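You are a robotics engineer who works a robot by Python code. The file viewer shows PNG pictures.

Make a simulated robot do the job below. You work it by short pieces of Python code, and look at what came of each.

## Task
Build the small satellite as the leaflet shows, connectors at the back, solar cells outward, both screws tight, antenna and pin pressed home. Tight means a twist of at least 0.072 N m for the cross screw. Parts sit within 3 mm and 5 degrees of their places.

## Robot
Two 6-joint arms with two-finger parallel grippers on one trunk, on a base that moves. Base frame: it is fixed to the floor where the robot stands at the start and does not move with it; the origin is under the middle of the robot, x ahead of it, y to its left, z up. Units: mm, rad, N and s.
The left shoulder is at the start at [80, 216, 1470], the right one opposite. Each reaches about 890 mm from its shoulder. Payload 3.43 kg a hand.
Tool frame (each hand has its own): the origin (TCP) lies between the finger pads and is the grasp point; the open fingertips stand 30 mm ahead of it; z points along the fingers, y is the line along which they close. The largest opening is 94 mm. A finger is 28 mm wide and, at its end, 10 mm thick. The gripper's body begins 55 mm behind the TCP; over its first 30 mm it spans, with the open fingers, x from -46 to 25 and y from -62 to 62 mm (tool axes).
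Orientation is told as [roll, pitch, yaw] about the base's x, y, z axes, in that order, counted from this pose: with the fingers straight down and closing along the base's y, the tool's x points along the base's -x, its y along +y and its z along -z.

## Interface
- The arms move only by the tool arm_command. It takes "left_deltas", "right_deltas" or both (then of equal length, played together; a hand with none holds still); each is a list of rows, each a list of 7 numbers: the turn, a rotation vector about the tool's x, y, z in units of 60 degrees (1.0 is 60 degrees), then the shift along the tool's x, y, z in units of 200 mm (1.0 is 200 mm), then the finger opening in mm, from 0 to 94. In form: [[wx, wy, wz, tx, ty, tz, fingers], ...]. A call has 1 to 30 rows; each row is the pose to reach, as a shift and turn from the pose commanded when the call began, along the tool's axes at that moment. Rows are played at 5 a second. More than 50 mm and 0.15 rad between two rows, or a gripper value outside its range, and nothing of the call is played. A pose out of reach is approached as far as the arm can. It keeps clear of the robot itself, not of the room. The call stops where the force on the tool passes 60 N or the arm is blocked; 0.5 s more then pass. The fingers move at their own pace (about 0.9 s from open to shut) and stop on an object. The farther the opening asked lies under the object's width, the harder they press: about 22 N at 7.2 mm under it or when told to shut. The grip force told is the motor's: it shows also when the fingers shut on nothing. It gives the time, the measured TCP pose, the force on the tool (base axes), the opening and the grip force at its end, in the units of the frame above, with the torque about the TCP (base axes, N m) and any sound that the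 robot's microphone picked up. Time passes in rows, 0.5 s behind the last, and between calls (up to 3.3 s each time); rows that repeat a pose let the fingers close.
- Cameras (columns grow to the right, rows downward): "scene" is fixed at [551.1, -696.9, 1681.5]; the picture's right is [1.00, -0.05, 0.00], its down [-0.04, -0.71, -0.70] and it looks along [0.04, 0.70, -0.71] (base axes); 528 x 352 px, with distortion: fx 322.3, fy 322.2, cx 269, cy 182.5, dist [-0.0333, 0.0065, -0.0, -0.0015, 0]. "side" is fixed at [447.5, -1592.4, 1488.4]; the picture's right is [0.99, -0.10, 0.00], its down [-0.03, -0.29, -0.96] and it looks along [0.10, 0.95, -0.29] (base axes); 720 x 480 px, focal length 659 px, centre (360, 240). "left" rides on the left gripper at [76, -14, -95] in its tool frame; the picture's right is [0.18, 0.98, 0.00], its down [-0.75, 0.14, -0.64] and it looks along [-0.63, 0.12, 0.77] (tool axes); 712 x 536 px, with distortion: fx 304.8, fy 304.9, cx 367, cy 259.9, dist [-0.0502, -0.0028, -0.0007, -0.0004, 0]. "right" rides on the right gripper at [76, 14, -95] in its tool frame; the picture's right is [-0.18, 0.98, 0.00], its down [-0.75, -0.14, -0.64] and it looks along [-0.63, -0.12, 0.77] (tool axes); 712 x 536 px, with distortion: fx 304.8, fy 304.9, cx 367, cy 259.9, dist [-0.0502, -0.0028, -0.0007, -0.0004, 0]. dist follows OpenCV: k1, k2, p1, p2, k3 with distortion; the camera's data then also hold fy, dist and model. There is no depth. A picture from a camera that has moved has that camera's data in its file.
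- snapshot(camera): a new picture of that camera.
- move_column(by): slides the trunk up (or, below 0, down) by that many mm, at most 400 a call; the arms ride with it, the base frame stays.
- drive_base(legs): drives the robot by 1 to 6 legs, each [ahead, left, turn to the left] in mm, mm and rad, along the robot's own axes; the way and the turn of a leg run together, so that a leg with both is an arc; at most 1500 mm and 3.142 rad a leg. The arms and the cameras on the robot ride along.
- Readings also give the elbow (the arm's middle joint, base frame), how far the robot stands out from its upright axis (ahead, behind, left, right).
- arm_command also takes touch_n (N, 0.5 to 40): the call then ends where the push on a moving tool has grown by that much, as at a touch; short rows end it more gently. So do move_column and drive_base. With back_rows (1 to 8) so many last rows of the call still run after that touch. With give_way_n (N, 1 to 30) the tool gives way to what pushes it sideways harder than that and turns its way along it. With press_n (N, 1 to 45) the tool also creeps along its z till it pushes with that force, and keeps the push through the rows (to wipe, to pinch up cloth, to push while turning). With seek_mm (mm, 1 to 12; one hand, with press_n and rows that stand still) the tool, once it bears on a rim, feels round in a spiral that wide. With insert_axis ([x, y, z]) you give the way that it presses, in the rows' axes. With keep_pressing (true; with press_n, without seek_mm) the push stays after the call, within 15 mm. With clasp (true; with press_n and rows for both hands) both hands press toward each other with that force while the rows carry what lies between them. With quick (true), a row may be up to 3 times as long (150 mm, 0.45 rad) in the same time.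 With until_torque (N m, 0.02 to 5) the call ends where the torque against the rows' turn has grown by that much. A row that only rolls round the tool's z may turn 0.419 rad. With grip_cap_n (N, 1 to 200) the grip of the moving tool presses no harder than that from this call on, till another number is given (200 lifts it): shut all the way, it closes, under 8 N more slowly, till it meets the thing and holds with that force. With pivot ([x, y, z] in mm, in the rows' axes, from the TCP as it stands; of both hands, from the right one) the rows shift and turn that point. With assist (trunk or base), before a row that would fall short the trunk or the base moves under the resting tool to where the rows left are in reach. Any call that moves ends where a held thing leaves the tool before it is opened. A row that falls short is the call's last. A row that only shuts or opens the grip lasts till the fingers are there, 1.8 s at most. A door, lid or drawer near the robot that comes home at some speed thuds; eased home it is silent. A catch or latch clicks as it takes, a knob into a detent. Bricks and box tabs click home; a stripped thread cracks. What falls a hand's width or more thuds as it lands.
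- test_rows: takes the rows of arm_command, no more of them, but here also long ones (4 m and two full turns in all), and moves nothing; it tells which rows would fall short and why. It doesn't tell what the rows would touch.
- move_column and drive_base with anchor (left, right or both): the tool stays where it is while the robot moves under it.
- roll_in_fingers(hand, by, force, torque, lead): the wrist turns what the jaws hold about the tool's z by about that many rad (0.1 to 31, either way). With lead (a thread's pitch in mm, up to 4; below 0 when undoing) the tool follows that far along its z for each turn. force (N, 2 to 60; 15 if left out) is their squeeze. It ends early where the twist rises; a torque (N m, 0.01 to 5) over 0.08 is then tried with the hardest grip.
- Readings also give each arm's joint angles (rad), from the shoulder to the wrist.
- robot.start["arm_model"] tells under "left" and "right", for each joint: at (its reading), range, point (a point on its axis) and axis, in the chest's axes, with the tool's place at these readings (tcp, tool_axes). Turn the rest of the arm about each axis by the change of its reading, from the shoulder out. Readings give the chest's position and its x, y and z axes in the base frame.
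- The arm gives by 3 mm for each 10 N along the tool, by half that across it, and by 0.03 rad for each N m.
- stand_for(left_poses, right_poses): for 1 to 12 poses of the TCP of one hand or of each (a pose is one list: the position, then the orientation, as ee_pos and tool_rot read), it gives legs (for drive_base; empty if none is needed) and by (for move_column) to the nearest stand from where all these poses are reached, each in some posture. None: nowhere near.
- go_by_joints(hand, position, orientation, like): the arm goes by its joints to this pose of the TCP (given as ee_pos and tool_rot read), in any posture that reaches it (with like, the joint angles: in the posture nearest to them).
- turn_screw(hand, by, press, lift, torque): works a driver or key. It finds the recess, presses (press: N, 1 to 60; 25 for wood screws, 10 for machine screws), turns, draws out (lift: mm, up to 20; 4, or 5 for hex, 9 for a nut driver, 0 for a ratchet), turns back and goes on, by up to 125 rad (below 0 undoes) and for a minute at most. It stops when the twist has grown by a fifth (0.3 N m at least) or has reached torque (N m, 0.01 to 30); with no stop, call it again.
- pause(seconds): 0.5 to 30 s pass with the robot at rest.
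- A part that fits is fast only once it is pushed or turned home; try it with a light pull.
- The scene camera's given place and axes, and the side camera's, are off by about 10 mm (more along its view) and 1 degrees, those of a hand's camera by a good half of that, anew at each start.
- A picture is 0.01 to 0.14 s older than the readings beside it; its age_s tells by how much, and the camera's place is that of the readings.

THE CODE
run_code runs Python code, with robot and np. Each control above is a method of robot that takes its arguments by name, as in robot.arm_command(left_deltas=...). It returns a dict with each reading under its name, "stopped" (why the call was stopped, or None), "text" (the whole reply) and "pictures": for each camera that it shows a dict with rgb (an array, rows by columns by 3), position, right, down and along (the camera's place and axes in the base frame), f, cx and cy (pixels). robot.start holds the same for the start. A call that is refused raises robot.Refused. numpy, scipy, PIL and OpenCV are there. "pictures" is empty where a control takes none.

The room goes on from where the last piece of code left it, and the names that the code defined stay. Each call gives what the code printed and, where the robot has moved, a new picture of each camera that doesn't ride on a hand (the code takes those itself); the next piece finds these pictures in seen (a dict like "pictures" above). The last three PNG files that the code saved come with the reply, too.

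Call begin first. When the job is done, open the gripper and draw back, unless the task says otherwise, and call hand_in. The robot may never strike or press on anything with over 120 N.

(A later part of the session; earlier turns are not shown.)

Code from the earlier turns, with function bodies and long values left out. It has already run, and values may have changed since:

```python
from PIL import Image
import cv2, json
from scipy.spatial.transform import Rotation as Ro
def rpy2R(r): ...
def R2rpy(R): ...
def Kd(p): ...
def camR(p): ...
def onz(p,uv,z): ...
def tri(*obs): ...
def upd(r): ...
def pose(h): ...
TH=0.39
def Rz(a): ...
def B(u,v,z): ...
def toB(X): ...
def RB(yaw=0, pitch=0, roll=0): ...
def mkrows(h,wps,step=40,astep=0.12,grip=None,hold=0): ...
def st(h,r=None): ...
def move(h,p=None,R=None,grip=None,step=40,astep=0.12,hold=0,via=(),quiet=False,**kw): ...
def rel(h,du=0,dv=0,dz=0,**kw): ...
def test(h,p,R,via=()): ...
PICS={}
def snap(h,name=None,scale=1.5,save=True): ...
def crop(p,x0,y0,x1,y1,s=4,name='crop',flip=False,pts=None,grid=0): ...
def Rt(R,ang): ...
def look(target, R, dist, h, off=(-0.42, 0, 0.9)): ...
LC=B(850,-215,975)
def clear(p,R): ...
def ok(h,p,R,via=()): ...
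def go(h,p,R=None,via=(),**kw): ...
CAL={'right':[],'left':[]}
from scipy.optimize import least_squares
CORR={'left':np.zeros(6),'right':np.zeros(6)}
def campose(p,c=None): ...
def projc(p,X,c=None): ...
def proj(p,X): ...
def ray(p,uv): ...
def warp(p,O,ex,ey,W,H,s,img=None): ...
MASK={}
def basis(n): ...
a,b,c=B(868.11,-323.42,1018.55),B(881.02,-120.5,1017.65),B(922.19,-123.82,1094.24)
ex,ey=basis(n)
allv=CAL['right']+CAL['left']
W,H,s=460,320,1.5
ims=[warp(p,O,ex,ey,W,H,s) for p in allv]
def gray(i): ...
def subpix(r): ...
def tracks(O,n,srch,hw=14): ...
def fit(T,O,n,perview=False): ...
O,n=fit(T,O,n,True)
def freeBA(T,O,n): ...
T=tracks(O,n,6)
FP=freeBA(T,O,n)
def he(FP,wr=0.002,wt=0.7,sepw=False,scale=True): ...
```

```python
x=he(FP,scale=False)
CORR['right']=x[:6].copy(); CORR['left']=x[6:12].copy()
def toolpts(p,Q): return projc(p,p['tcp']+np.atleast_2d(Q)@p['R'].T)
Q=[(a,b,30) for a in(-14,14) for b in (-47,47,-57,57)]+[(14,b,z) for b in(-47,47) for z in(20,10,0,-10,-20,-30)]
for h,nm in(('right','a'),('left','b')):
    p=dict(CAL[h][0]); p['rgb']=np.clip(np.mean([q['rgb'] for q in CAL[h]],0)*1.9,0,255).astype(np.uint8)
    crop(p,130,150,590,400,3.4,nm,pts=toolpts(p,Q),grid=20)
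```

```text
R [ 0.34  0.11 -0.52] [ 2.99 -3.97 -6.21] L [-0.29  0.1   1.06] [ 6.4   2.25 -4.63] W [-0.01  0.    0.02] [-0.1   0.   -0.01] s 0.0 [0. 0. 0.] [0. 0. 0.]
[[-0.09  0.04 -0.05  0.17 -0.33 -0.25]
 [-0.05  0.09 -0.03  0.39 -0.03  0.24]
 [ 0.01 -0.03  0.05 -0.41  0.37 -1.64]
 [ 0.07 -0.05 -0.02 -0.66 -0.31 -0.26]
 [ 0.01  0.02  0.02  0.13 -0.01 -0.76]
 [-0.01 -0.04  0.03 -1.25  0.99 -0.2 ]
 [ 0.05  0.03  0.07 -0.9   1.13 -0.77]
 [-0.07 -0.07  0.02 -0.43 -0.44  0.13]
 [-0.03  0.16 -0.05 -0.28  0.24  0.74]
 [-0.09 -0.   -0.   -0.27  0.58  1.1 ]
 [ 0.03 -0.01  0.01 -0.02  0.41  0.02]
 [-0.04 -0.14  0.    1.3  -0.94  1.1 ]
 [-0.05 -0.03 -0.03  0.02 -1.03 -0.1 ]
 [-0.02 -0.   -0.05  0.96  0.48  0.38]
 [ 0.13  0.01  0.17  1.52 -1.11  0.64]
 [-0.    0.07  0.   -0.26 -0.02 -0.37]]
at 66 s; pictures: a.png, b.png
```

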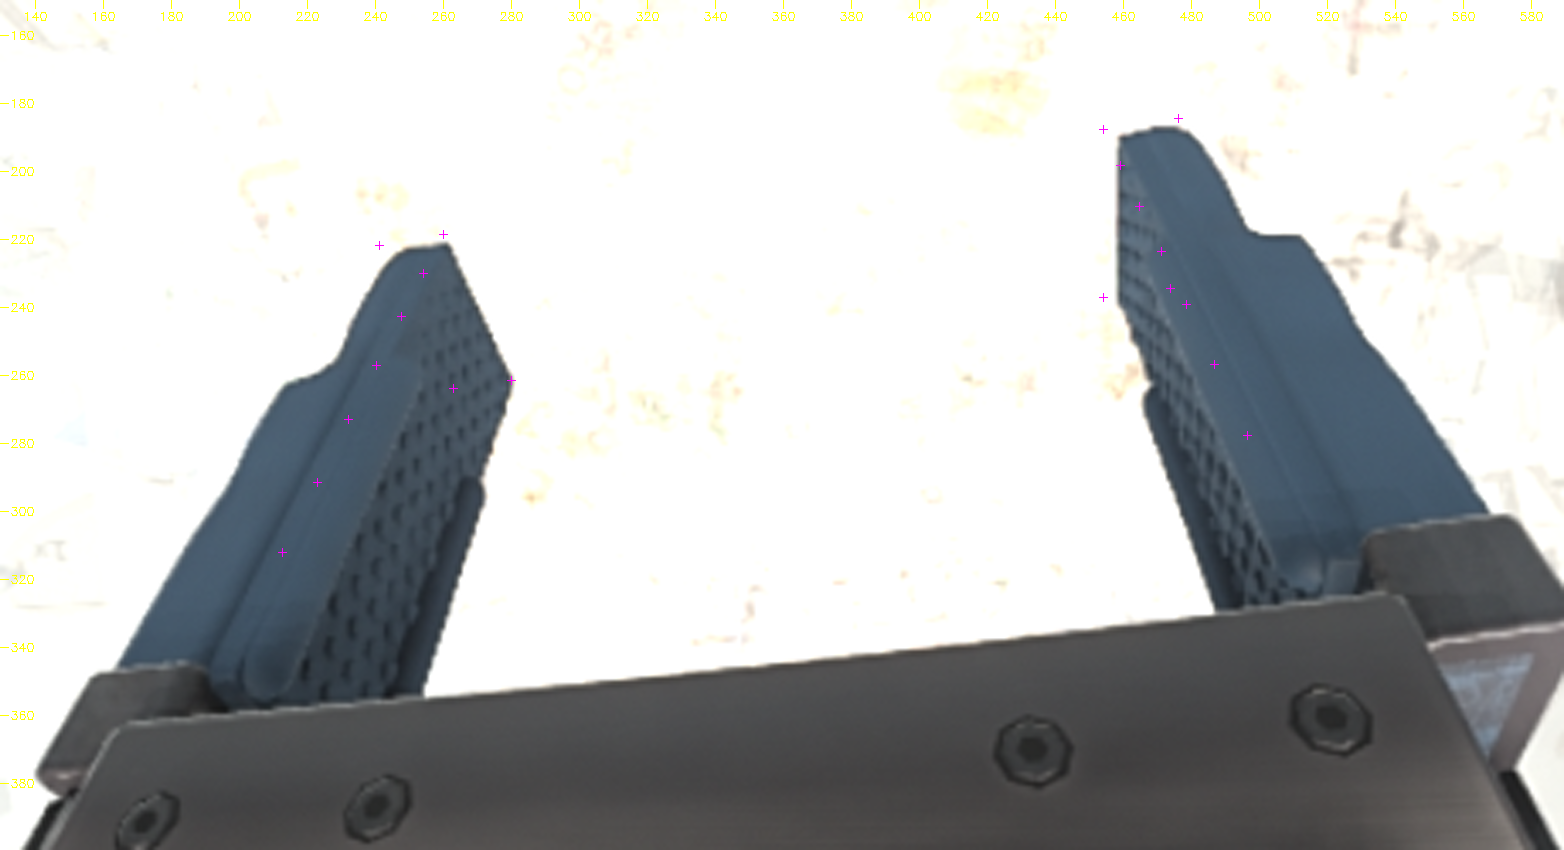

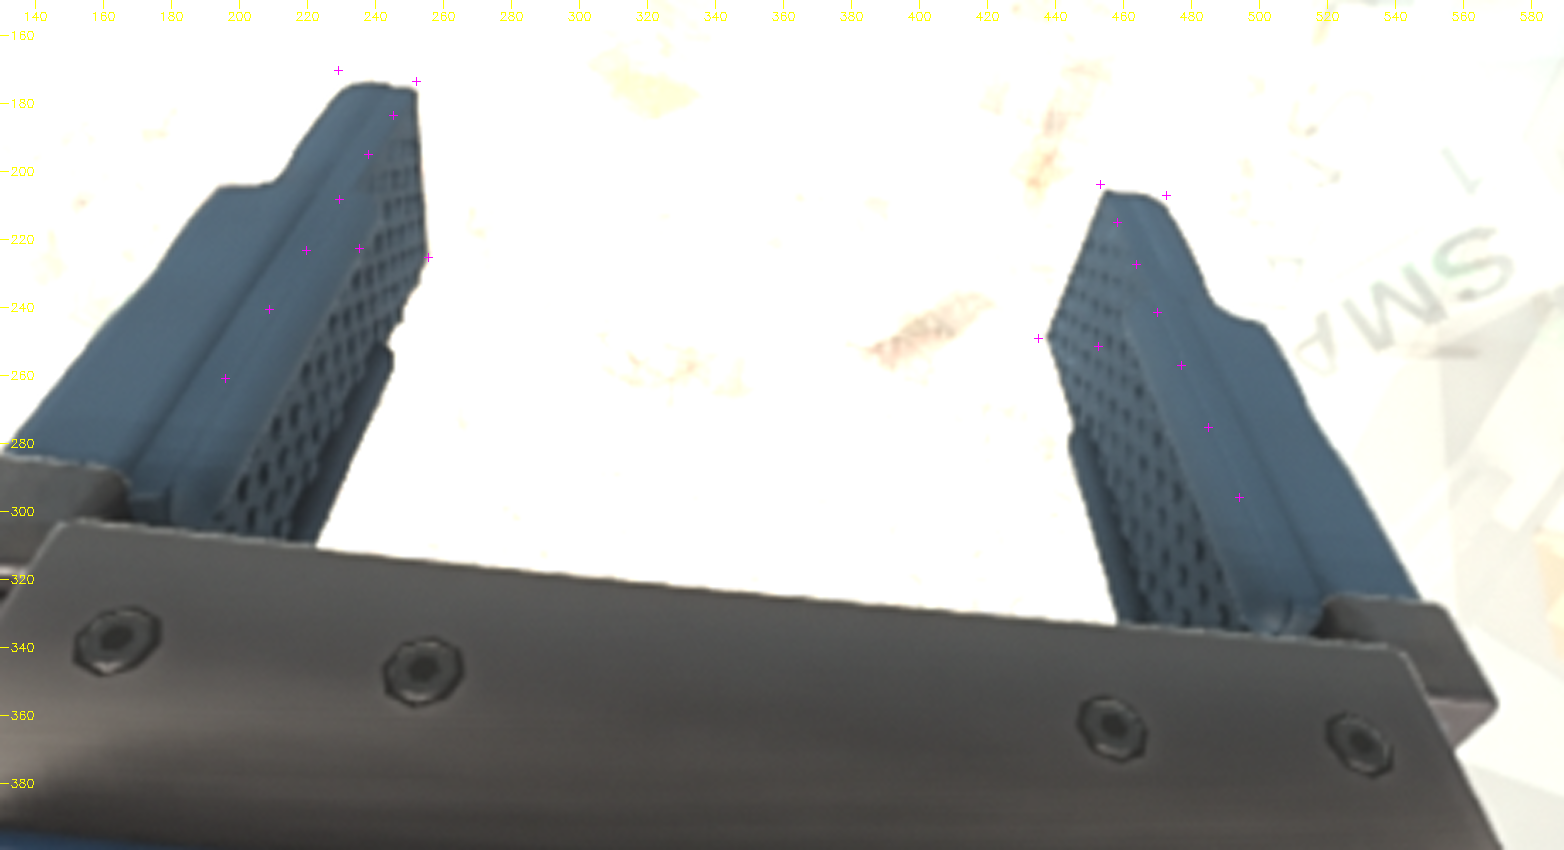

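```python
TIP={'right':[(260.8,221.5),(280,260.7),(458.7,190),(458.7,238.5)],'left':[(252,176.5),(255.5,225.5),(455,206),(437.8,248.7)]}
SCR={'right':np.array([(146,821),(377,806),(1033,749),(1330,718)])/3.4+[130-.5,150-.5],'left':np.array([(117,639),(423,670),(1112,728),(1360,744)])/3.4+[130-.5,150-.5]}
def res(x,full=False):
    out=[]
    for p,(o,M) in zip(allv,FP):
        c=x[:6] if p['cam']=='right' else x[6:12]; w=x[12:18]
        Rw=Ro.from_rotvec(w[:3]).as_matrix(); o2=O+Rw@(o-O)*(1+x[18])+w[3:]; M2=Rw@M
        o1,M1=campose(p,c); dR=M2@M1.T; tcp2=o2+dR@(p['tcp']-o1)
        out.append(np.r_[Ro.from_matrix(dR).as_rotvec()/0.0012,(tcp2-p['tcp'])/0.75])
    ex_=[]
    for h,c in(('right',x[:6]),('left',x[6:12])):
        w,zt,gp=x[19:22]; sx,sz,y1,y2=x[22:26]
        Q=np.array([(w,-gp,zt),(-w,-gp,zt),(w,gp,zt),(-w,gp,zt),(sx,-y1,sz),(sx,-y2,sz),(sx,y2,sz),(sx,y1,sz)])
        uv=np.mean([projc(p,p['tcp']+Q@p['R'].T,c) for p in CAL[h]],0)
        ex_.append((uv-np.r_[TIP[h],SCR[h]]).ravel())
    if full: return np.array(out),np.array(ex_)
    return np.r_[np.ravel(out),np.ravel(ex_)/0.6,(x[20]-30)/0.5,(x[21]-47.05)/0.2]
sol=least_squares(res,np.r_[CORR['right'],CORR['left'],np.zeros(7),13,30,47,15,-45,45,25],x_scale='jac'); x=sol.x
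print('R',np.degrees(x[:3]),x[3:6],'L',np.degrees(x[6:9]),x[9:12],'s',x[18],x[19:])
a,b=res(x,True); print(a.std(0),b)
CORR['right']=x[:6].copy(); CORR['left']=x[6:12].copy()
for h in CORR:
    p=CAL[h][0]; o,M=campose(p); print(h,(o-p['tcp'])@p['R'])
```

```text
R [ 0.34  0.03 -0.42] [ 2.79 -5.23 -4.41] L [-0.29  0.01  1.16] [ 6.65  0.98 -2.54] s -0.002678259415190281 [ 13.16  29.41  47.18  22.99 -61.9   39.27  21.56]
[0.73 0.9  0.72 1.21 0.77 1.12] [[-0.19 -0.09 -0.19  1.52 -0.27 -0.02 -0.62 -1.45 -0.09 -0.01  0.03 -0.07  0.05  0.11  0.14 -0.04]
 [ 0.08 -0.31  0.   -0.36 -0.25  0.14 -0.24  0.15  0.01 -0.04  0.25  0.03  0.29 -0.05 -0.26  0.1 ]]
left [ 78.8   -7.49 -95.59]
right [ 82.78  19.36 -95.44]
at 66 s; pictures: none, as the robot has not moved
```

```python
def shot(h,name,p,R,via=(),**kw):
    go(h,p,R,via=via,quiet=True,hold=1,**kw); upd(robot.pause(seconds=0.5)); st(h); return snap(h,name,save=False)
JC=np.array([627,-128.])
shot('left','j0',B(625,-128,1035),RB(0,0),via=[(B(680,-140,1070),RB(0,15))])
shot('left','j1',B(635,-128,1035),RB(-80,0))
shot('left','j2',B(635,-128,1035),RB(70,0))
for k,nm in zip(['j0','j1','j2'],'abc'): crop(k,180,0,540,330,4,nm,grid=20)
```

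```text
left t=68.5 B=[ 626.3  -129.22 1033.3 ] roll/pitch/yaw=[-0.06 -0.23  0.23] F=[-0.79  0.43 -0.2 ] T=[ 0.    0.01 -0.01] w=94.1 gf=0.1 stop=None
left t=71.9 B=[ 634.52 -128.7  1037.  ] roll/pitch/yaw=[ -0.23  -0.06 -80.39] F=[-0.43 -0.79  0.3 ] T=[ 0.    0.01 -0.04] w=94.1 gf=0.1 stop=None
left t=77.1 B=[ 634.83 -128.72 1034.7 ] roll/pitch/yaw=[-0.29  0.11 70.24] F=[-0.56 -0.31 -0.3 ] T=[-0.04 -0.04 -0.03] w=94.1 gf=0.0 stop=None
at 77 s; pictures: scene, side, a.png, b.png, c.png
```

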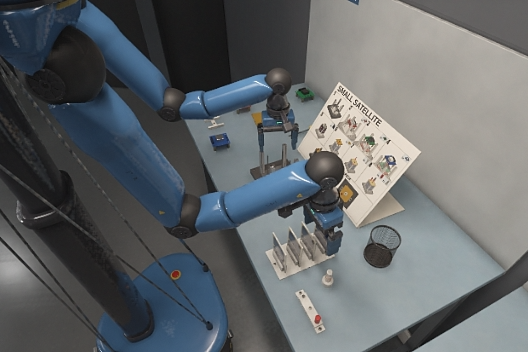

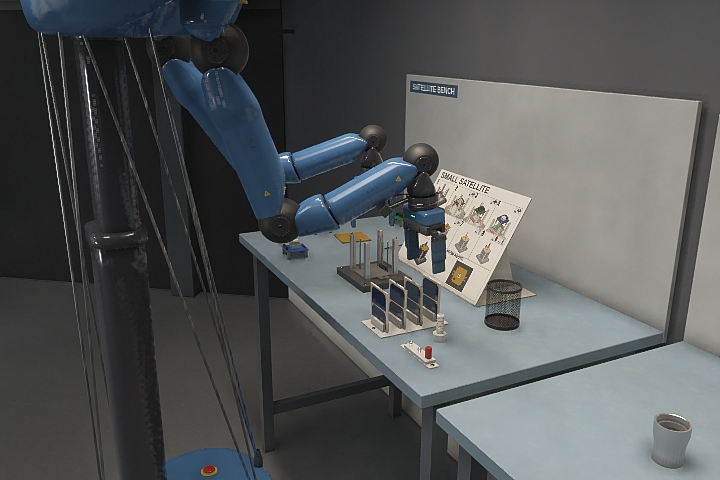

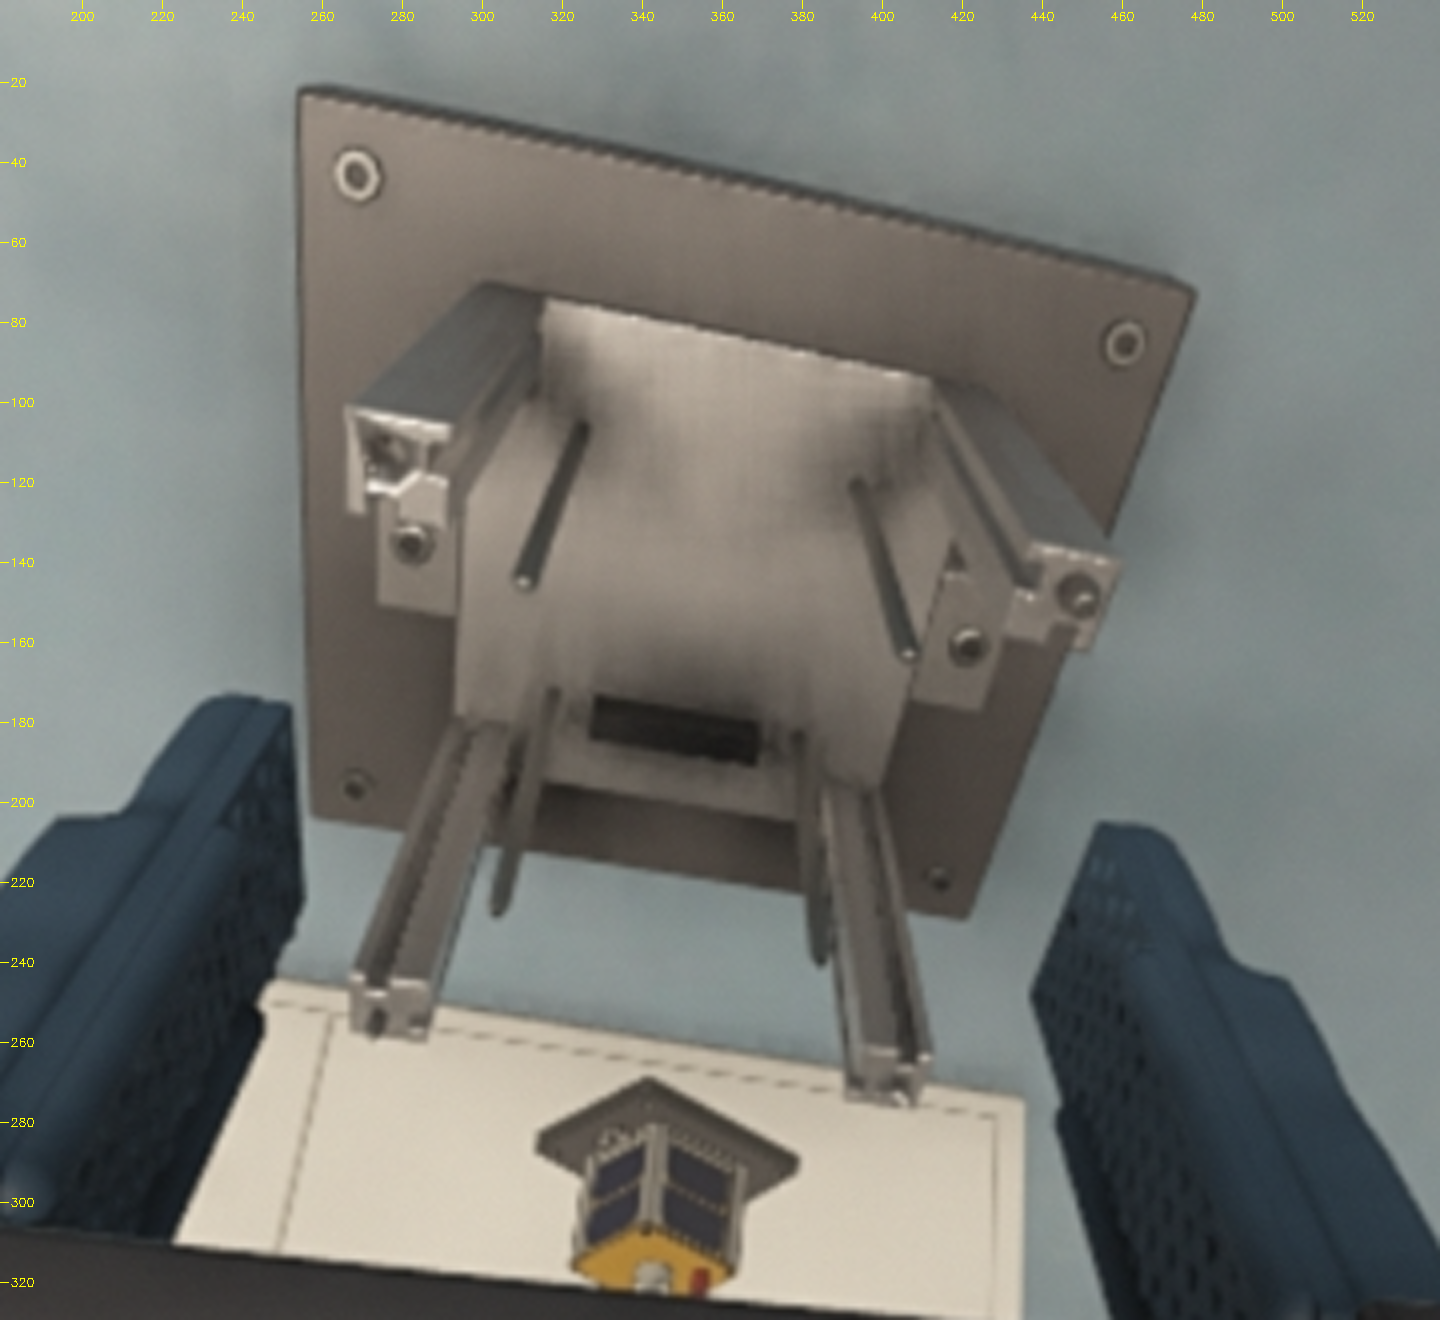

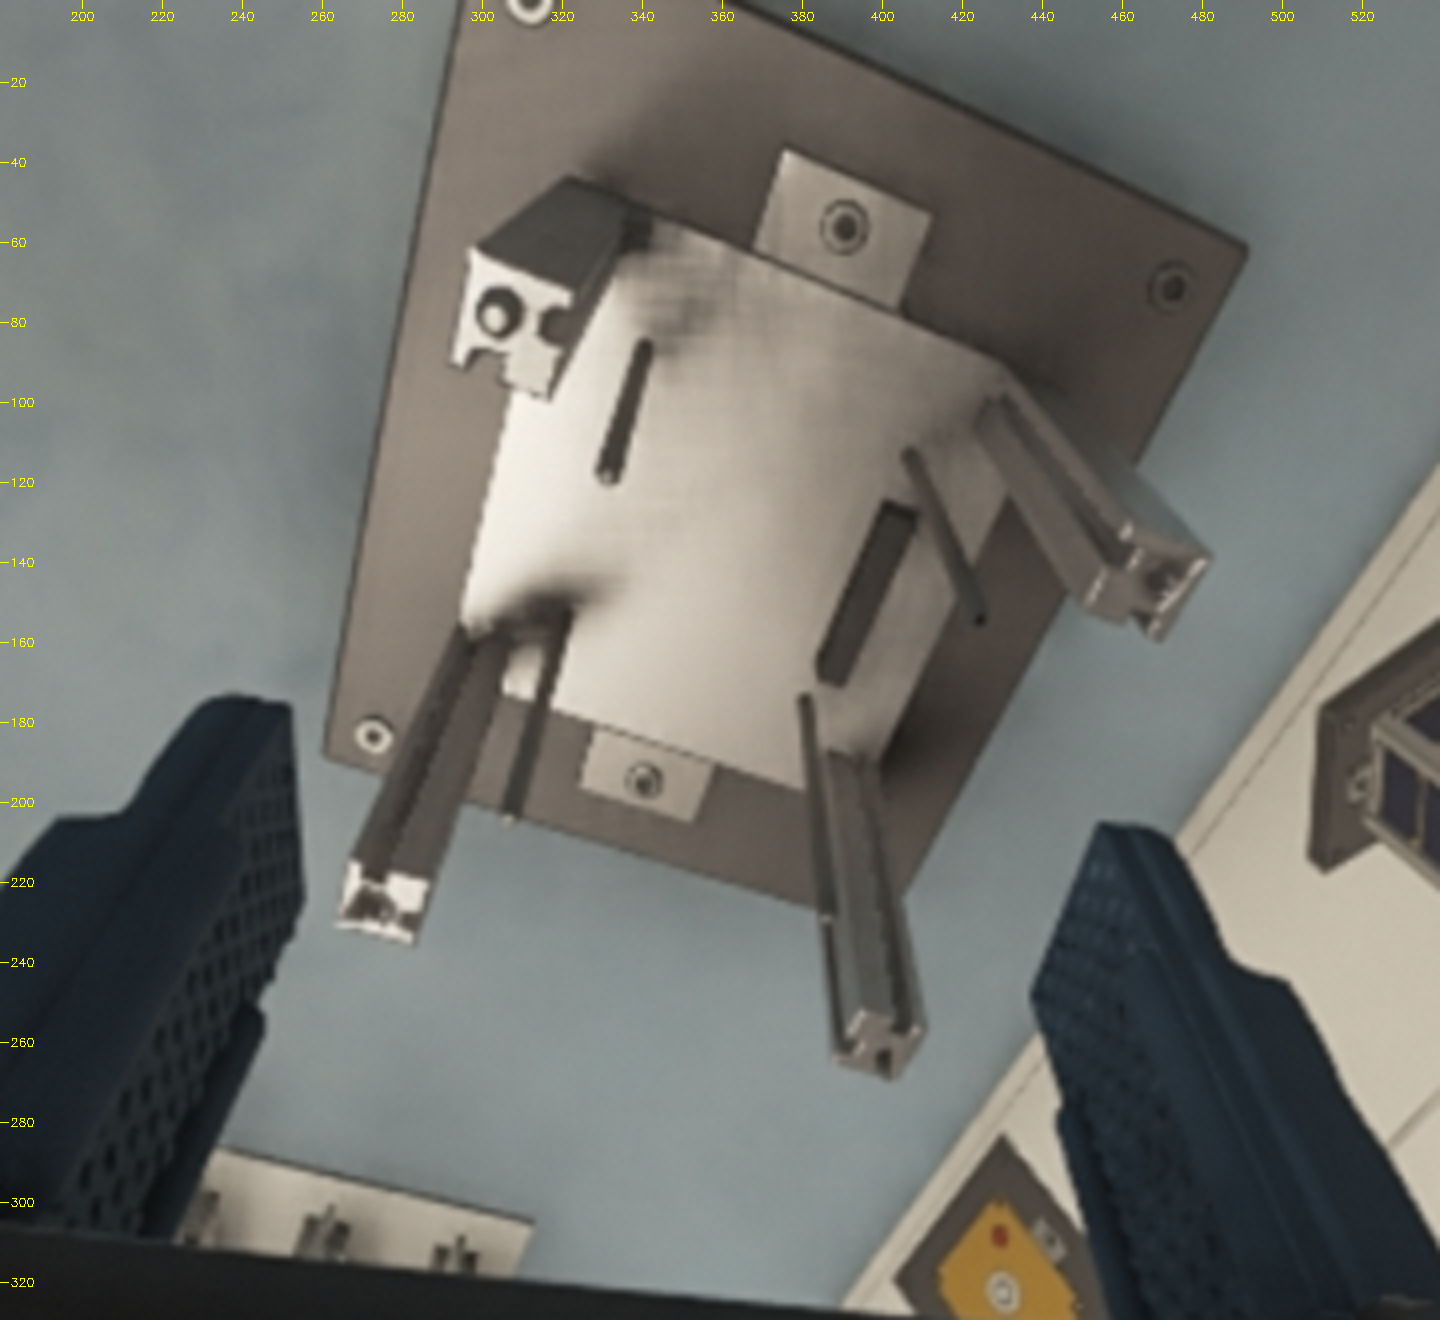

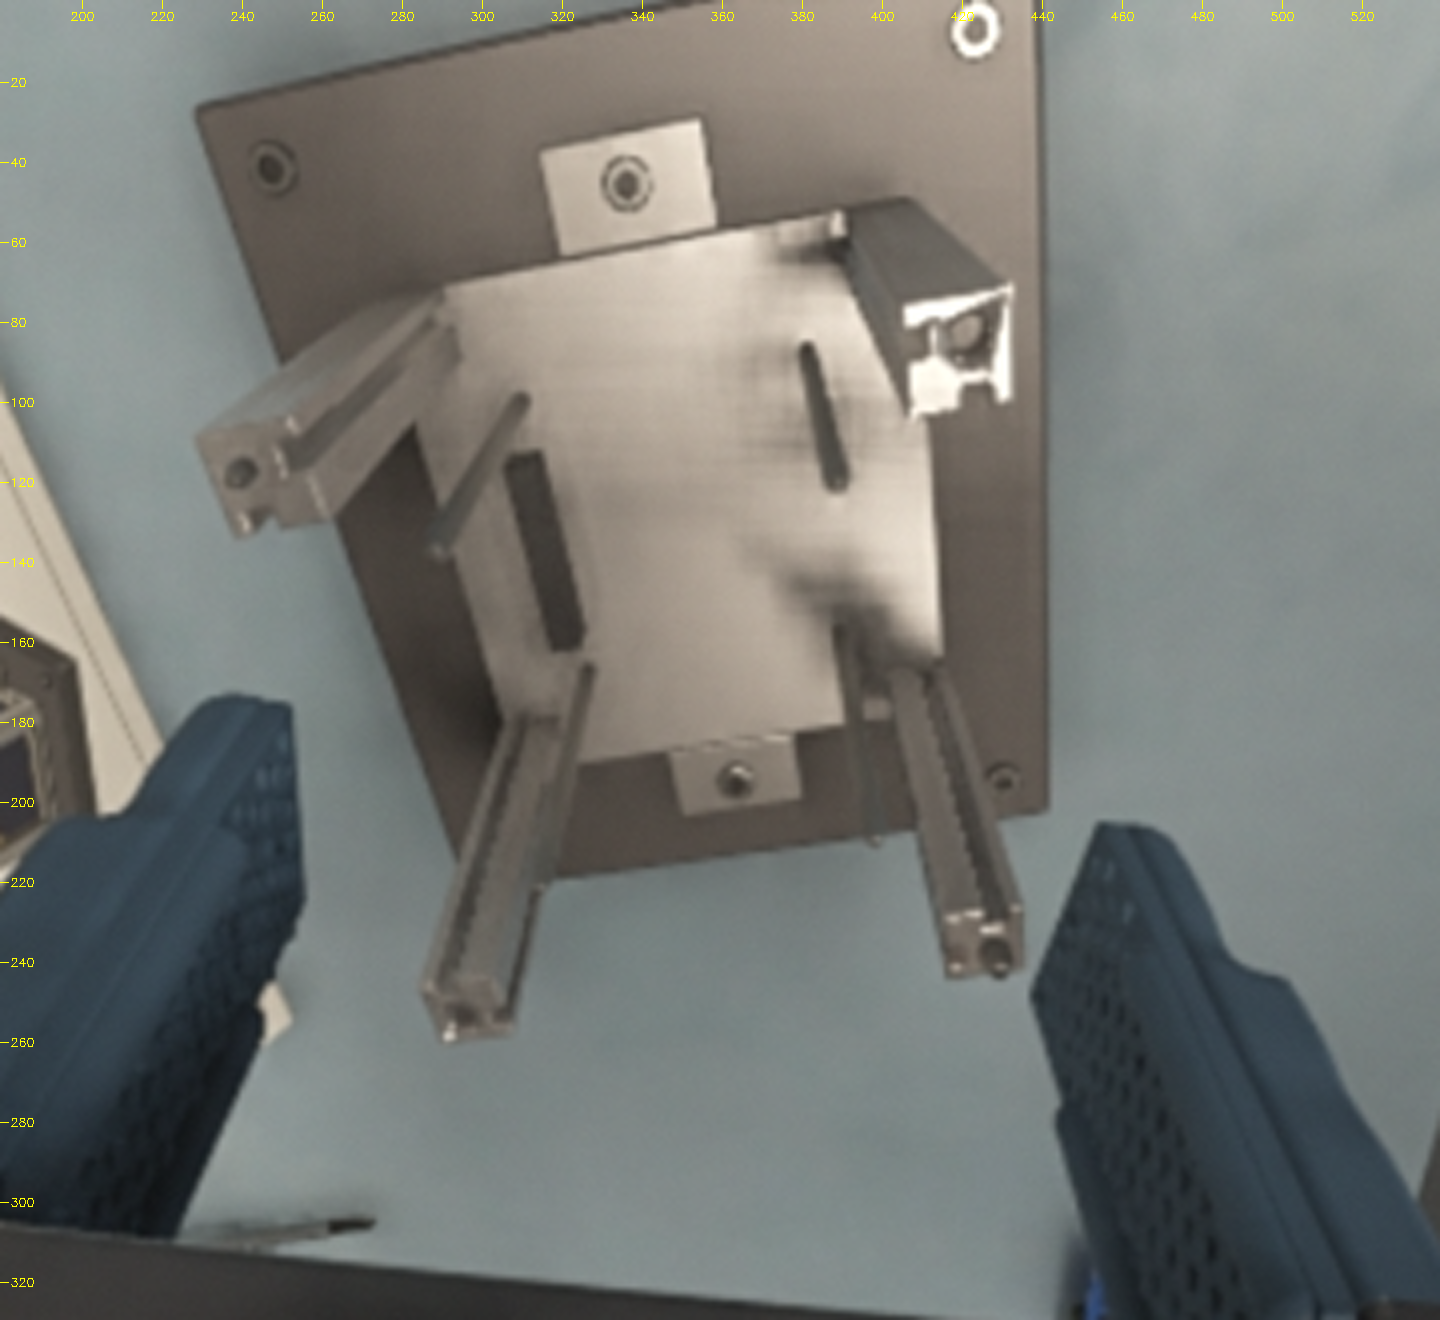

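```python
def cp(X,Y,x0=180,y0=0,s=4): return np.array([(X+.5)/s-.5+x0,(Y+.5)/s-.5+y0])
OBS={'tipFR':[(524,581),(509,819),(838,486)],'tipFL':[(908,655),(607,477),(876,842)],'tipBR':[(498,914),(827,918),(439,551)],'tipBL':[(821,964),(979,620),(541,888)],
'rbFR':[(581,427),(563,612),(806,347)],'rbFL':[(856,484),(645,346),(843,627)],'rbBR':[(553,692),(805,697),(522,399)],'rbBL':[(797,736),(909,453),(589,668)],
'sFR':[(357,175),(373,736),(975,30)],'sFL':[(1124,343),(530,0),(1003,778)],'sBR':[(355,787),None,(272,168)],'sBL':[(938,879),(1172,288),None],
'tabR':[(411,544),(645,780),(627,183)],'tabL':[(968,647),(845,227),(736,780)],
'oFR':[(346,405),(335,925),(1013,284)],'oFL':[(1120,562),(470,248),(1024,972)],'oBR':[(352,1032),(893,1081),(195,437)],'oBL':[(918,1106),(1213,555),(443,1040)],
'iFR':[(446,528),(428,879),(910,416)],'iFL':[(1005,638),(548,400),(945,911)],'iBR':[(432,985),(858,1011),(330,517)],'iBL':[(862,1047),(1086,608),(497,975)],
'pFL':[(1083,600),(495,317),(998,968)],'pBR':[(373,1030),(884,1070),(236,476)]}
JP={}
for k,v in OBS.items():
    X,e=tri(*[(PICS[f'j{i}'],cp(*q)) for i,q in enumerate(v) if q]); JP[k]=toB(X); print(k,JP[k],e)
for g in['tip','rb','s','o','i']:
    P=np.array([JP[g+c] for c in['FR','FL','BR','BL']]); du=(P[2]+P[3]-P[0]-P[1])/2; dv=(P[1]+P[3]-P[0]-P[2])/2
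    print(g,P.mean(0),np.linalg.norm(du[:2]).round(2),np.linalg.norm(dv[:2]).round(2),np.degrees(np.arctan2(du[1],du[0])).round(2),np.degrees(np.arctan2(-dv[0],dv[1])).round(2))
```

```text
tipFR [ 609.8  -156.43  962.37] [0.3, 0.1, 0.2]
tipFL [ 611.07 -101.36  962.31] [0.2, 0.1, 0.1]
tipBR [ 664.72 -157.57  962.97] [0.4, 0.1, 0.5]
tipBL [ 666.33 -102.58  962.82] [0.3, 0.1, 0.4]
rbFR [ 609.74 -156.89  873.85] [0.3, 0.8, 0.4]
rbFL [ 610.99 -101.47  873.9 ] [0.5, 0.3, 0.6]
rbBR [ 665.44 -157.95  874.45] [0.3, 0.2, 0.1]
rbBL [ 666.67 -102.52  874.49] [0.5, 0.4, 0.2]
sFR [ 574.56 -200.2   872.05] [0.1, 0.4, 0.3]
sFL [577.52 -56.52 870.3 ] [0.6, 0.2, 0.4]
sBR [ 698.82 -203.03  870.96] [0.2, 0.2]
sBL [703.15 -58.55 867.65] [0.1, 0.1]
tabR [ 637.1  -188.88  876.15] [0.4, 0.3, 0.0]
tabL [639.69 -70.28 875.52] [0.2, 0.2, 0.1]
oFR [ 587.74 -177.79  973.05] [0.2, 0.1, 0.1]
oFL [590.03 -79.34 972.82] [0.4, 0.4, 0.2]
oBR [ 685.65 -179.56  973.5 ] [0.1, 0.1, 0.2]
oBL [688.73 -81.05 971.57] [0.5, 0.4, 0.3]
iFR [ 600.53 -165.53  971.85] [0.3, 0.3, 0.1]
iFL [602.18 -92.05 972.12] [0.9, 0.3, 0.8]
iBR [ 673.59 -166.9   973.09] [0.6, 0.2, 0.4]
iBL [675.74 -93.56 972.3 ] [0.5, 0.6, 0.8]
pFL [594.6  -84.23 977.13] [0.2, 0.2, 0.3]
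pBR [ 681.39 -175.03  977.02] [0.1, 0.1, 0.1]
tip [ 637.98 -129.49  962.62] 55.11 55.05 -1.23 -1.49
rb [ 638.21 -129.71  874.17] 55.7 55.44 -1.08 -1.28
s [ 638.51 -129.57  870.24] 124.97 144.13 -1.11 -1.45
o [ 638.04 -129.44  972.73] 98.32 98.51 -1.01 -1.56
i [ 638.01 -129.51  972.34] 73.33 73.43 -1.12 -1.48
at 77 s; pictures: none, as the robot has not moved
```

```python
FC=np.array([638.0,-129.5]); FY=-1.25
def F(a,b,z):
    q=Rz(np.radians(FY))@np.array([a,b,0.]); return B(FC[0]+q[0],FC[1]+q[1],z)
def toF(X):
    q=toB(X)-[FC[0],FC[1],0]; return q@Rz(np.radians(FY))
def RF(yaw=0,pitch=0,roll=0): return RB(FY+yaw,pitch,roll)
def top(p,c,z,W=120,H=120,s=8,yaw=0,name=None,pts=None,grid=10):
    # rectified view from above at height z; picture up = +u, picture right = -v (turned by yaw)
    if isinstance(p,str): p=PICS[p]
    Rr=Rz(TH+np.radians(yaw)); ex=Rr@[0,-1,0]; ey=Rr@[-1,0,0]; O_=B(c[0],c[1],z)
    a=np.ascontiguousarray(warp(p,O_,ex,ey,W,H,s))
    if grid:
        for k in range(-int(W/2/grid),int(W/2/grid)+1):
            X=int((W/2-k*grid)*s); cv2.line(a,(X,0),(X,8),(255,255,0),1); cv2.putText(a,str(k*grid),(X-10,20),0,.4,(255,255,0),1)
        for k in range(-int(H/2/grid),int(H/2/grid)+1):
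            Y=int((H/2-k*grid)*s); cv2.line(a,(0,Y),(8,Y),(255,255,0),1); cv2.putText(a,str(k*grid),(10,Y+4),0,.4,(255,255,0),1)
    if pts is not None:
        for q in np.atleast_2d(pts): cv2.drawMarker(a,(int(round((W/2-q[1])*s-.5)),int(round((H/2-q[0])*s-.5))),(255,0,255),cv2.MARKER_CROSS,9,1)
    if name: Image.fromarray(a).save(name+'.png')
    return a
def save(ims,name='a',vert=False): Image.fromarray((np.vstack if vert else np.hstack)(ims)).save(name+'.png')
shot('left','r0',B(680,385,985),RB(0,0),via=[(B(640,50,1040),RB(30,0))])
shot('left','r1',B(685,385,985),RB(70,0))
for k,nm in zip(['r0','r1'],'ab'): crop(k,220,30,490,290,4,nm,grid=20)
```

```text
left t=81.3 B=[679.63 386.65 985.6 ] roll/pitch/yaw=[-0.06 -0.29 -0.17] F=[ 0.69  0.36 -0.5 ] T=[ 0.02  0.02 -0.01] w=94.1 gf=0.1 stop=None
left t=84.3 B=[685.76 384.45 982.5 ] roll/pitch/yaw=[ 0.06  0.23 70.19] F=[0.3  0.74 0.  ] T=[0.02 0.04 0.01] w=94.1 gf=0.0 stop=None
at 84 s; pictures: scene, side, a.png, b.png
```

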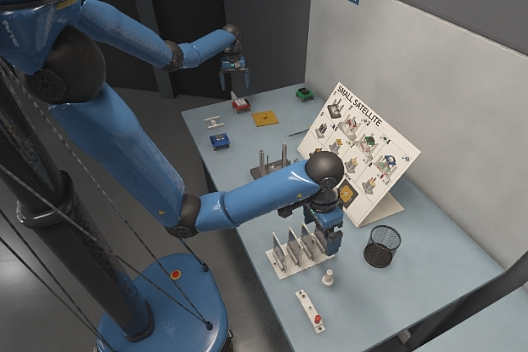

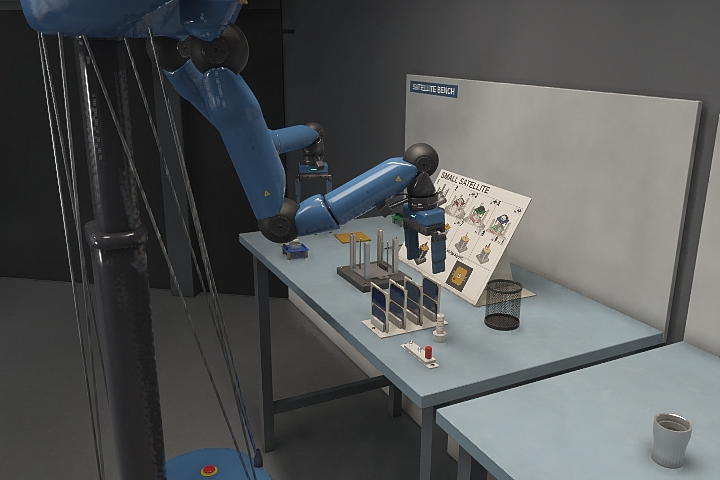

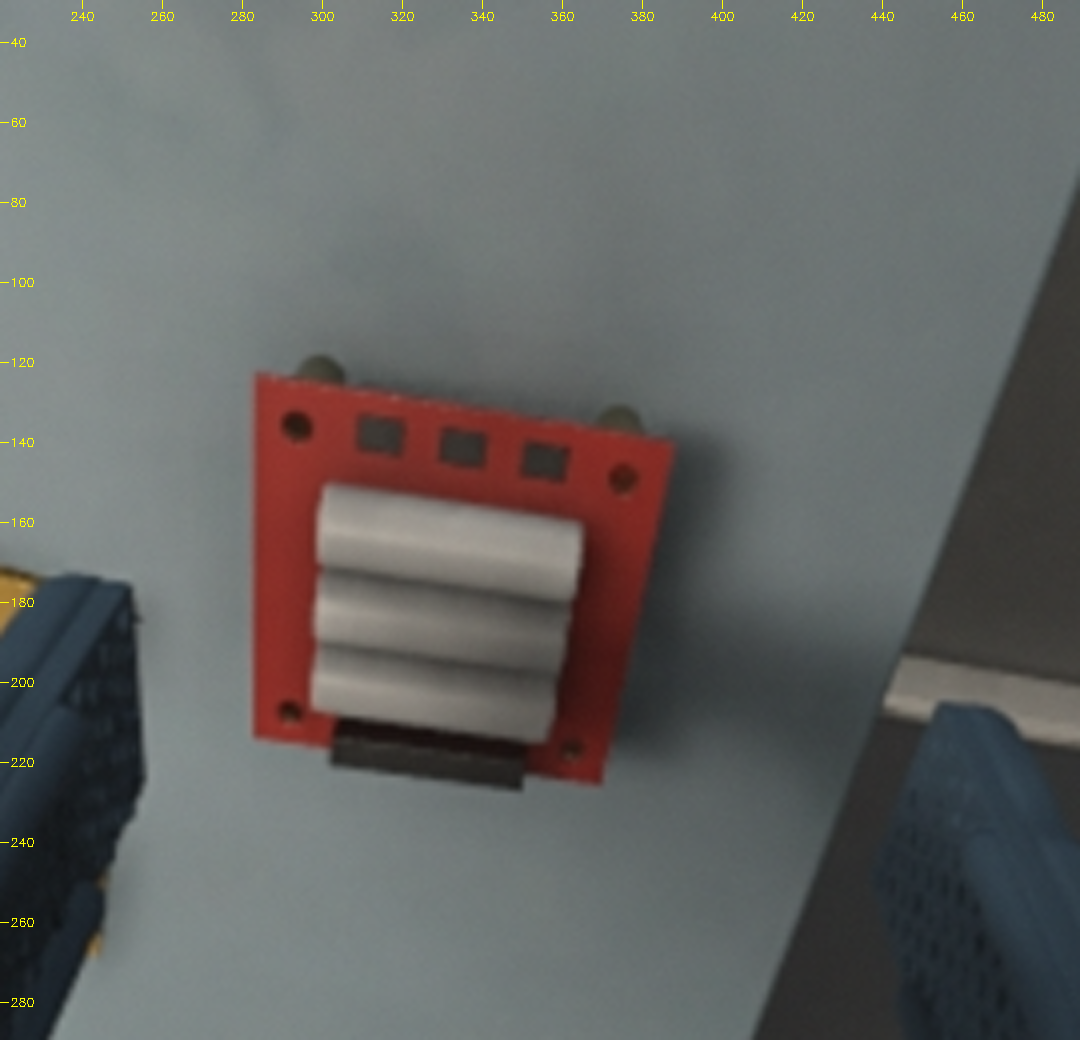

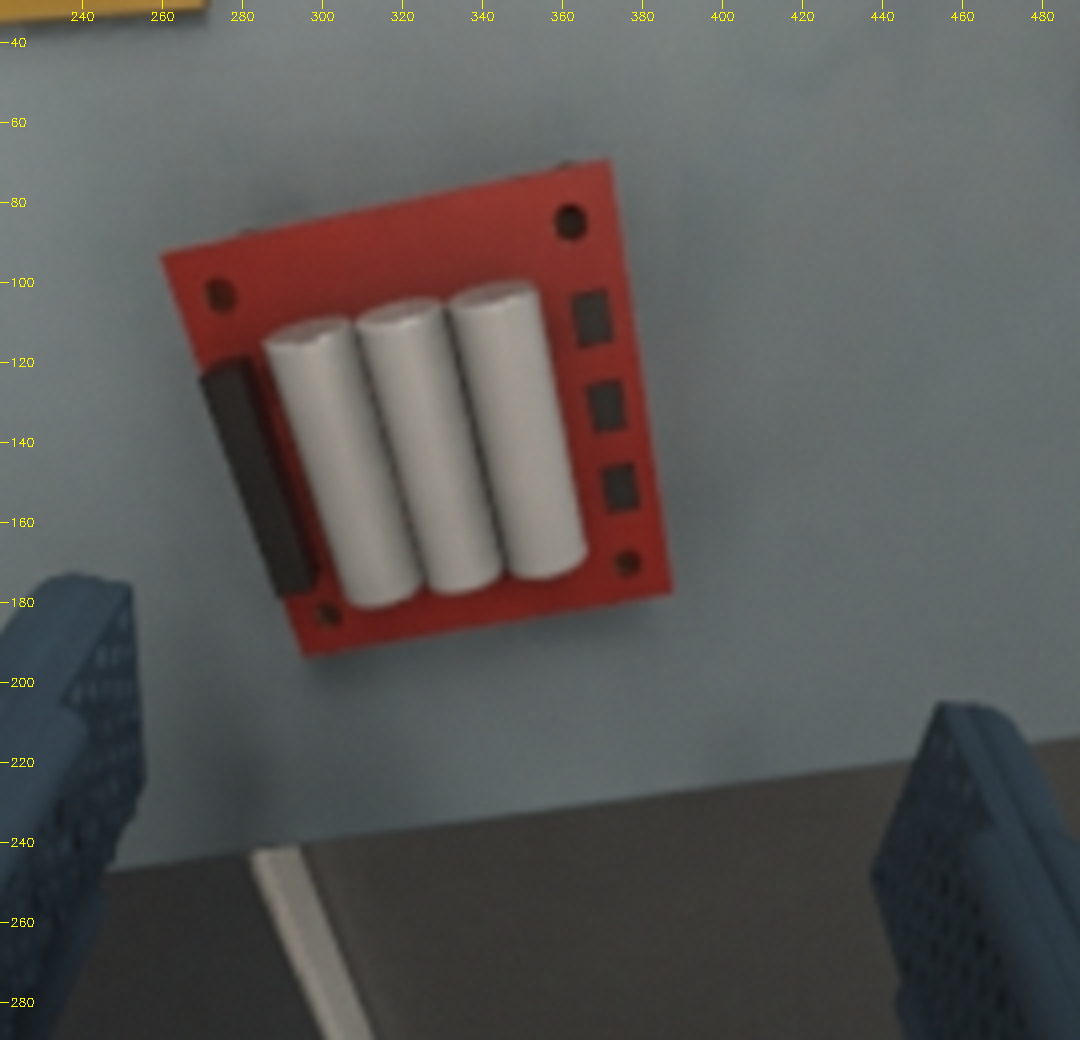

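```python
def tris(names,obs,x0,y0,s=4,show=True):
    out={}
    for k,v in obs.items():
        X,e=tri(*[(PICS[nm],cp(*q,x0,y0,s)) for nm,q in zip(names,v) if q]); out[k]=toB(X)
        if show: print(k,out[k],e)
    return out
def sq(P):
    P=np.array(P); du=(P[2]+P[3]-P[0]-P[1])/2; dv=(P[1]+P[3]-P[0]-P[2])/2
    a=np.degrees(np.arctan2(du[1],du[0])); b=np.degrees(np.arctan2(-dv[0],dv[1])); b=a+(b-a+180)%360-180
    print('centre',P.mean(0),'size',np.linalg.norm(du[:2]).round(2),np.linalg.norm(dv[:2]).round(2),'yaw',a.round(2),b.round(2)); return P.mean(0),(a+b)/2
o=tris(['r0','r1'],{'hFR':[(297,425),(570,222)],'hFL':[(622,477),(627,563)],'hBR':[(290,712),(221,296)],'hBL':[(571,749),(328,614)],
'cFR':[(255,372),(610,158)],'cFL':[(675,441),(673,594)],'cBR':[(254,738),(160,255)],'cBL':[(602,785),(303,657)],'conR':[(330,765),(199,378)],'conL':[(522,790),(277,598)]},220,30)
C4=['FR','FL','BR','BL']
sq([o['h'+c] for c in C4]); c,y=sq([o['c'+c] for c in C4])
save([top(k,c,c[2]+7,90,90,8,y) for k in ['r0','r1']])
```

```text
hFR [672.92 345.15 875.78] [0.4, 0.4]
hFL [673.04 399.89 876.41] [0.6, 0.6]
hBR [727.73 344.96 876.42] [0.4, 0.4]
hBL [728.14 399.79 875.64] [0.6, 0.6]
cFR [665.64 338.04 874.9 ] [0.3, 0.3]
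cFL [665.86 407.59 875.65] [0.6, 0.6]
cBR [735.19 337.8  875.46] [0.3, 0.3]
cBL [735.45 407.25 875.74] [0.5, 0.5]
conR [732.73 354.01 885.11] [0.3, 0.3]
conL [732.89 390.96 885.22] [0.6, 0.6]
centre [700.46 372.45 876.06] size 54.96 54.78 yaw -0.15 -0.28
centre [700.53 372.67 875.44] size 69.58 69.5 yaw -0.24 -0.2
at 84 s; pictures: a.png
```

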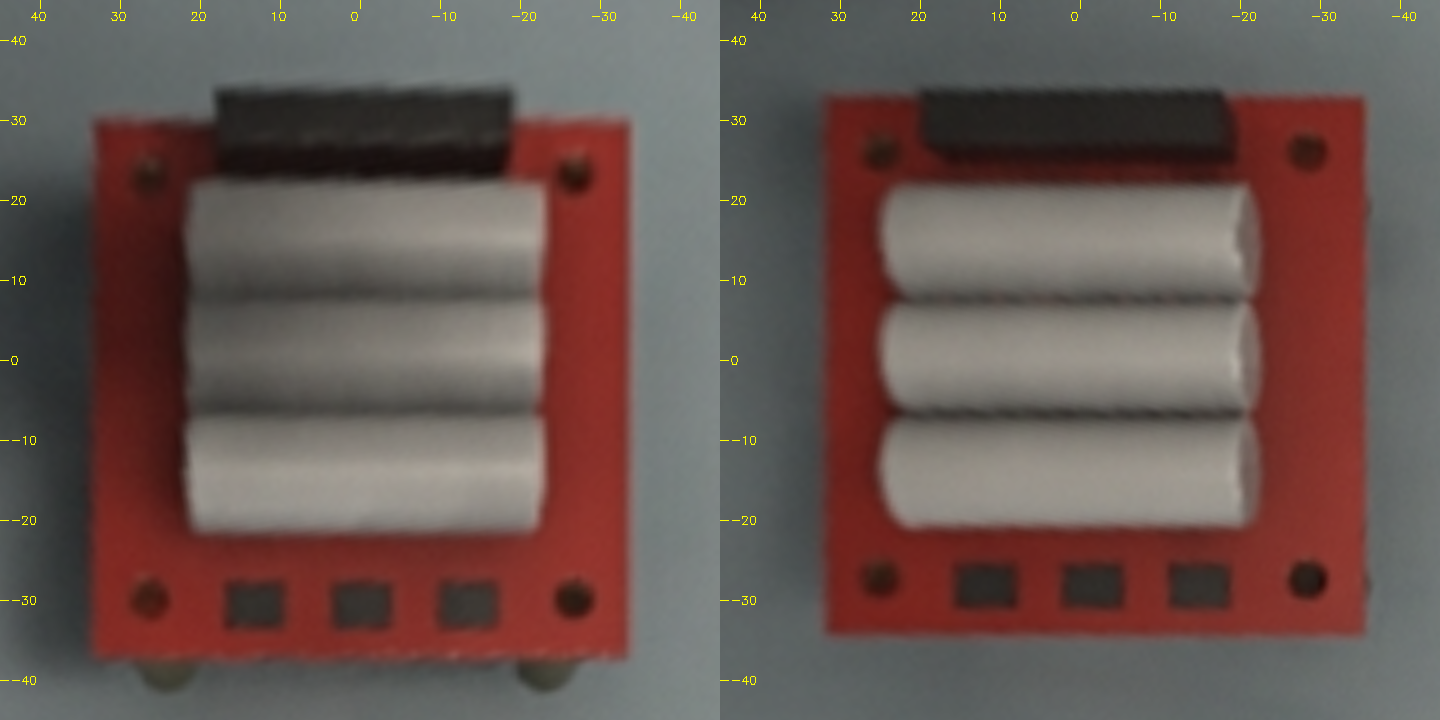

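```python
def column(by,**kw):
    r=upd(robot.move_column(by=by,**kw)); print('chest',r['chest position'],r['stopped']); return r
def fine(h,p,R,n=2,tol=0.35,**kw):
    for i in range(n):
        q,Rq=pose(h)
        if np.linalg.norm(q-p)<tol and np.linalg.norm(Ro.from_matrix(Rq.T@R).as_rotvec())<0.003: break
        move(h,p,R,quiet=True,hold=1,**kw)
    st(h)
go('right',B(560,-420,1230),RB(0,65))
go('left',B(700.5,372.5,1010),RB(-0.2,0))
column(-70)
st('left')
test('left',B(700.5,372.5,907),RB(-0.2,0))
go('left',B(700.5,372.5,940),RB(-0.2,0),grip=62); fine('left',B(700.5,372.5,940),RB(-0.2,0))
p=snap('left','r2',save=False)
def board_pts(c,yaw,z,d=35): return np.array([B(*(np.array([c[0],c[1],z])+Rz(np.radians(yaw))@[a,b,0])) for k in (d,27.5) for a in(-k,k) for b in(-k,k)])
crop(p,200,60,520,330,4,'a',pts=proj(p,board_pts((700.5,372.5),-0.2,875.6)))
```

```text
Traceback (most recent call last):
  File "code21", line 10, in <module>
    go('right',B(560,-420,1230),RB(0,65))
    ~~^^^^^^^^^^^^^^^^^^^^^^^^^^^^^^^^^^^
  File "code10", line 8, in go
    if not o: raise RuntimeError(t)
              ^^^^^^^^^^^^^^^^^^^^^
RuntimeError: right hand would fall short: row 5 (row 5: joint 3 at its end (1 is at the shoulder); short by 7.0 mm and 0.035 rad; no clear posture reaches the last pose from here; it does with the base 0.0 mm ahead and 100.0 to the left; it does with the tool turned by [0.0, 0.209, 0.175] rad about the base axes; with assist the robot looks for a place from which the rows are in reach)
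at 84 s; pictures: scene, side
```

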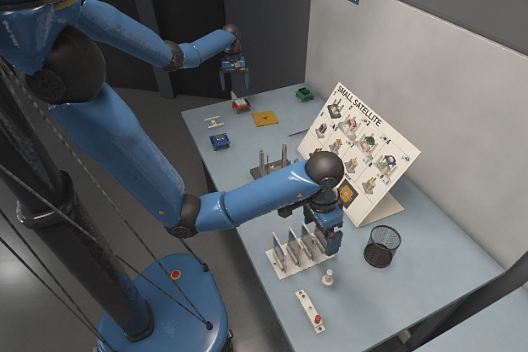

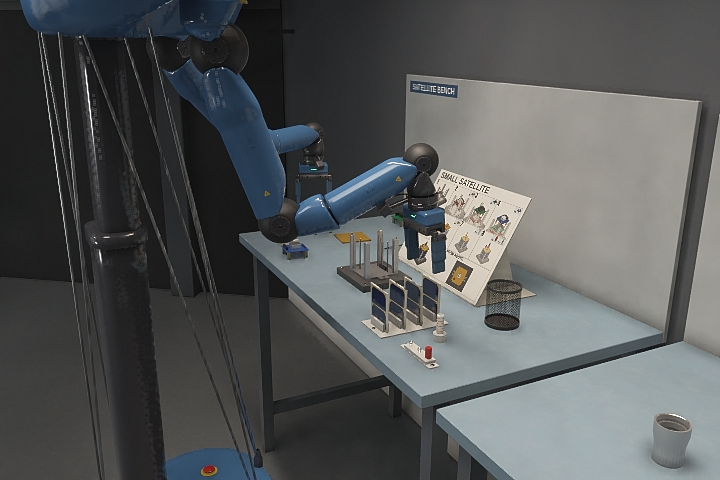

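```python
go('right',B(620,-450,1210),RB(0,55))
go('left',B(700.5,372.5,1010),RB(-0.2,0))
column(-70)
st('left')
test('left',B(700.5,372.5,907),RB(-0.2,0))
go('left',B(700.5,372.5,940),RB(-0.2,0),grip=62); fine('left',B(700.5,372.5,940),RB(-0.2,0))
p=snap('left','r2',save=False)
def board_pts(c,yaw,z,d=35): return np.array([B(*(np.array([c[0],c[1],z])+Rz(np.radians(yaw))@[a,b,0])) for k in (d,27.5) for a in(-k,k) for b in(-k,k)])
crop(p,200,60,520,330,4,'a',pts=proj(p,board_pts((700.5,372.5),-0.2,875.6)))
```

```text
right t=86.4 B=[ 620.08 -449.72 1210.  ] roll/pitch/yaw=[-0.06 54.95  0.17] F=[-0.36 -0.61 -0.5 ] T=[-0.01  0.01 -0.01] w=94.1 gf=0.1 stop=None
    ["right joints allow a turn about the tool's z of: [3.142, -2.618]"]
left t=89.0 B=[ 702.18  373.38 1012.3 ] roll/pitch/yaw=[-0.06  0.17 -0.34] F=[ 0.54 -0.01 -0.2 ] T=[-0.02 -0.   -0.02] w=94.1 gf=0.1 stop=None
    ["left joints allow a turn about the tool's z of: [2.443, -3.491]"]
chest [133.0, -67.5, 1399.0] None
left t=90.4 B=[701.16 373.26 942.9 ] roll/pitch/yaw=[ 0.    0.23 -0.29] F=[ 0.58  0.09 -0.6 ] T=[ 0.    0.03 -0.02] w=94.1 gf=0.0 stop=None
every row is in reach
left t=91.2 B=[700.6  372.95 941.1 ] roll/pitch/yaw=[ 0.    0.23 -0.29] F=[0.39 0.16 0.2 ] T=[ 0.01  0.04 -0.06] w=62.0 gf=0.1 stop=None
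    ["left joints allow a turn about the tool's z of: [2.443, -3.491]"]
left t=92.2 B=[700.03 372.1  940.1 ] roll/pitch/yaw=[ 0.11  0.11 -0.4 ] F=[ 0.06  0.41 -0.2 ] T=[ 0.04  0.   -0.02] w=62.0 gf=0.0 stop=None
at 92 s; pictures: scene, side, a.png
```

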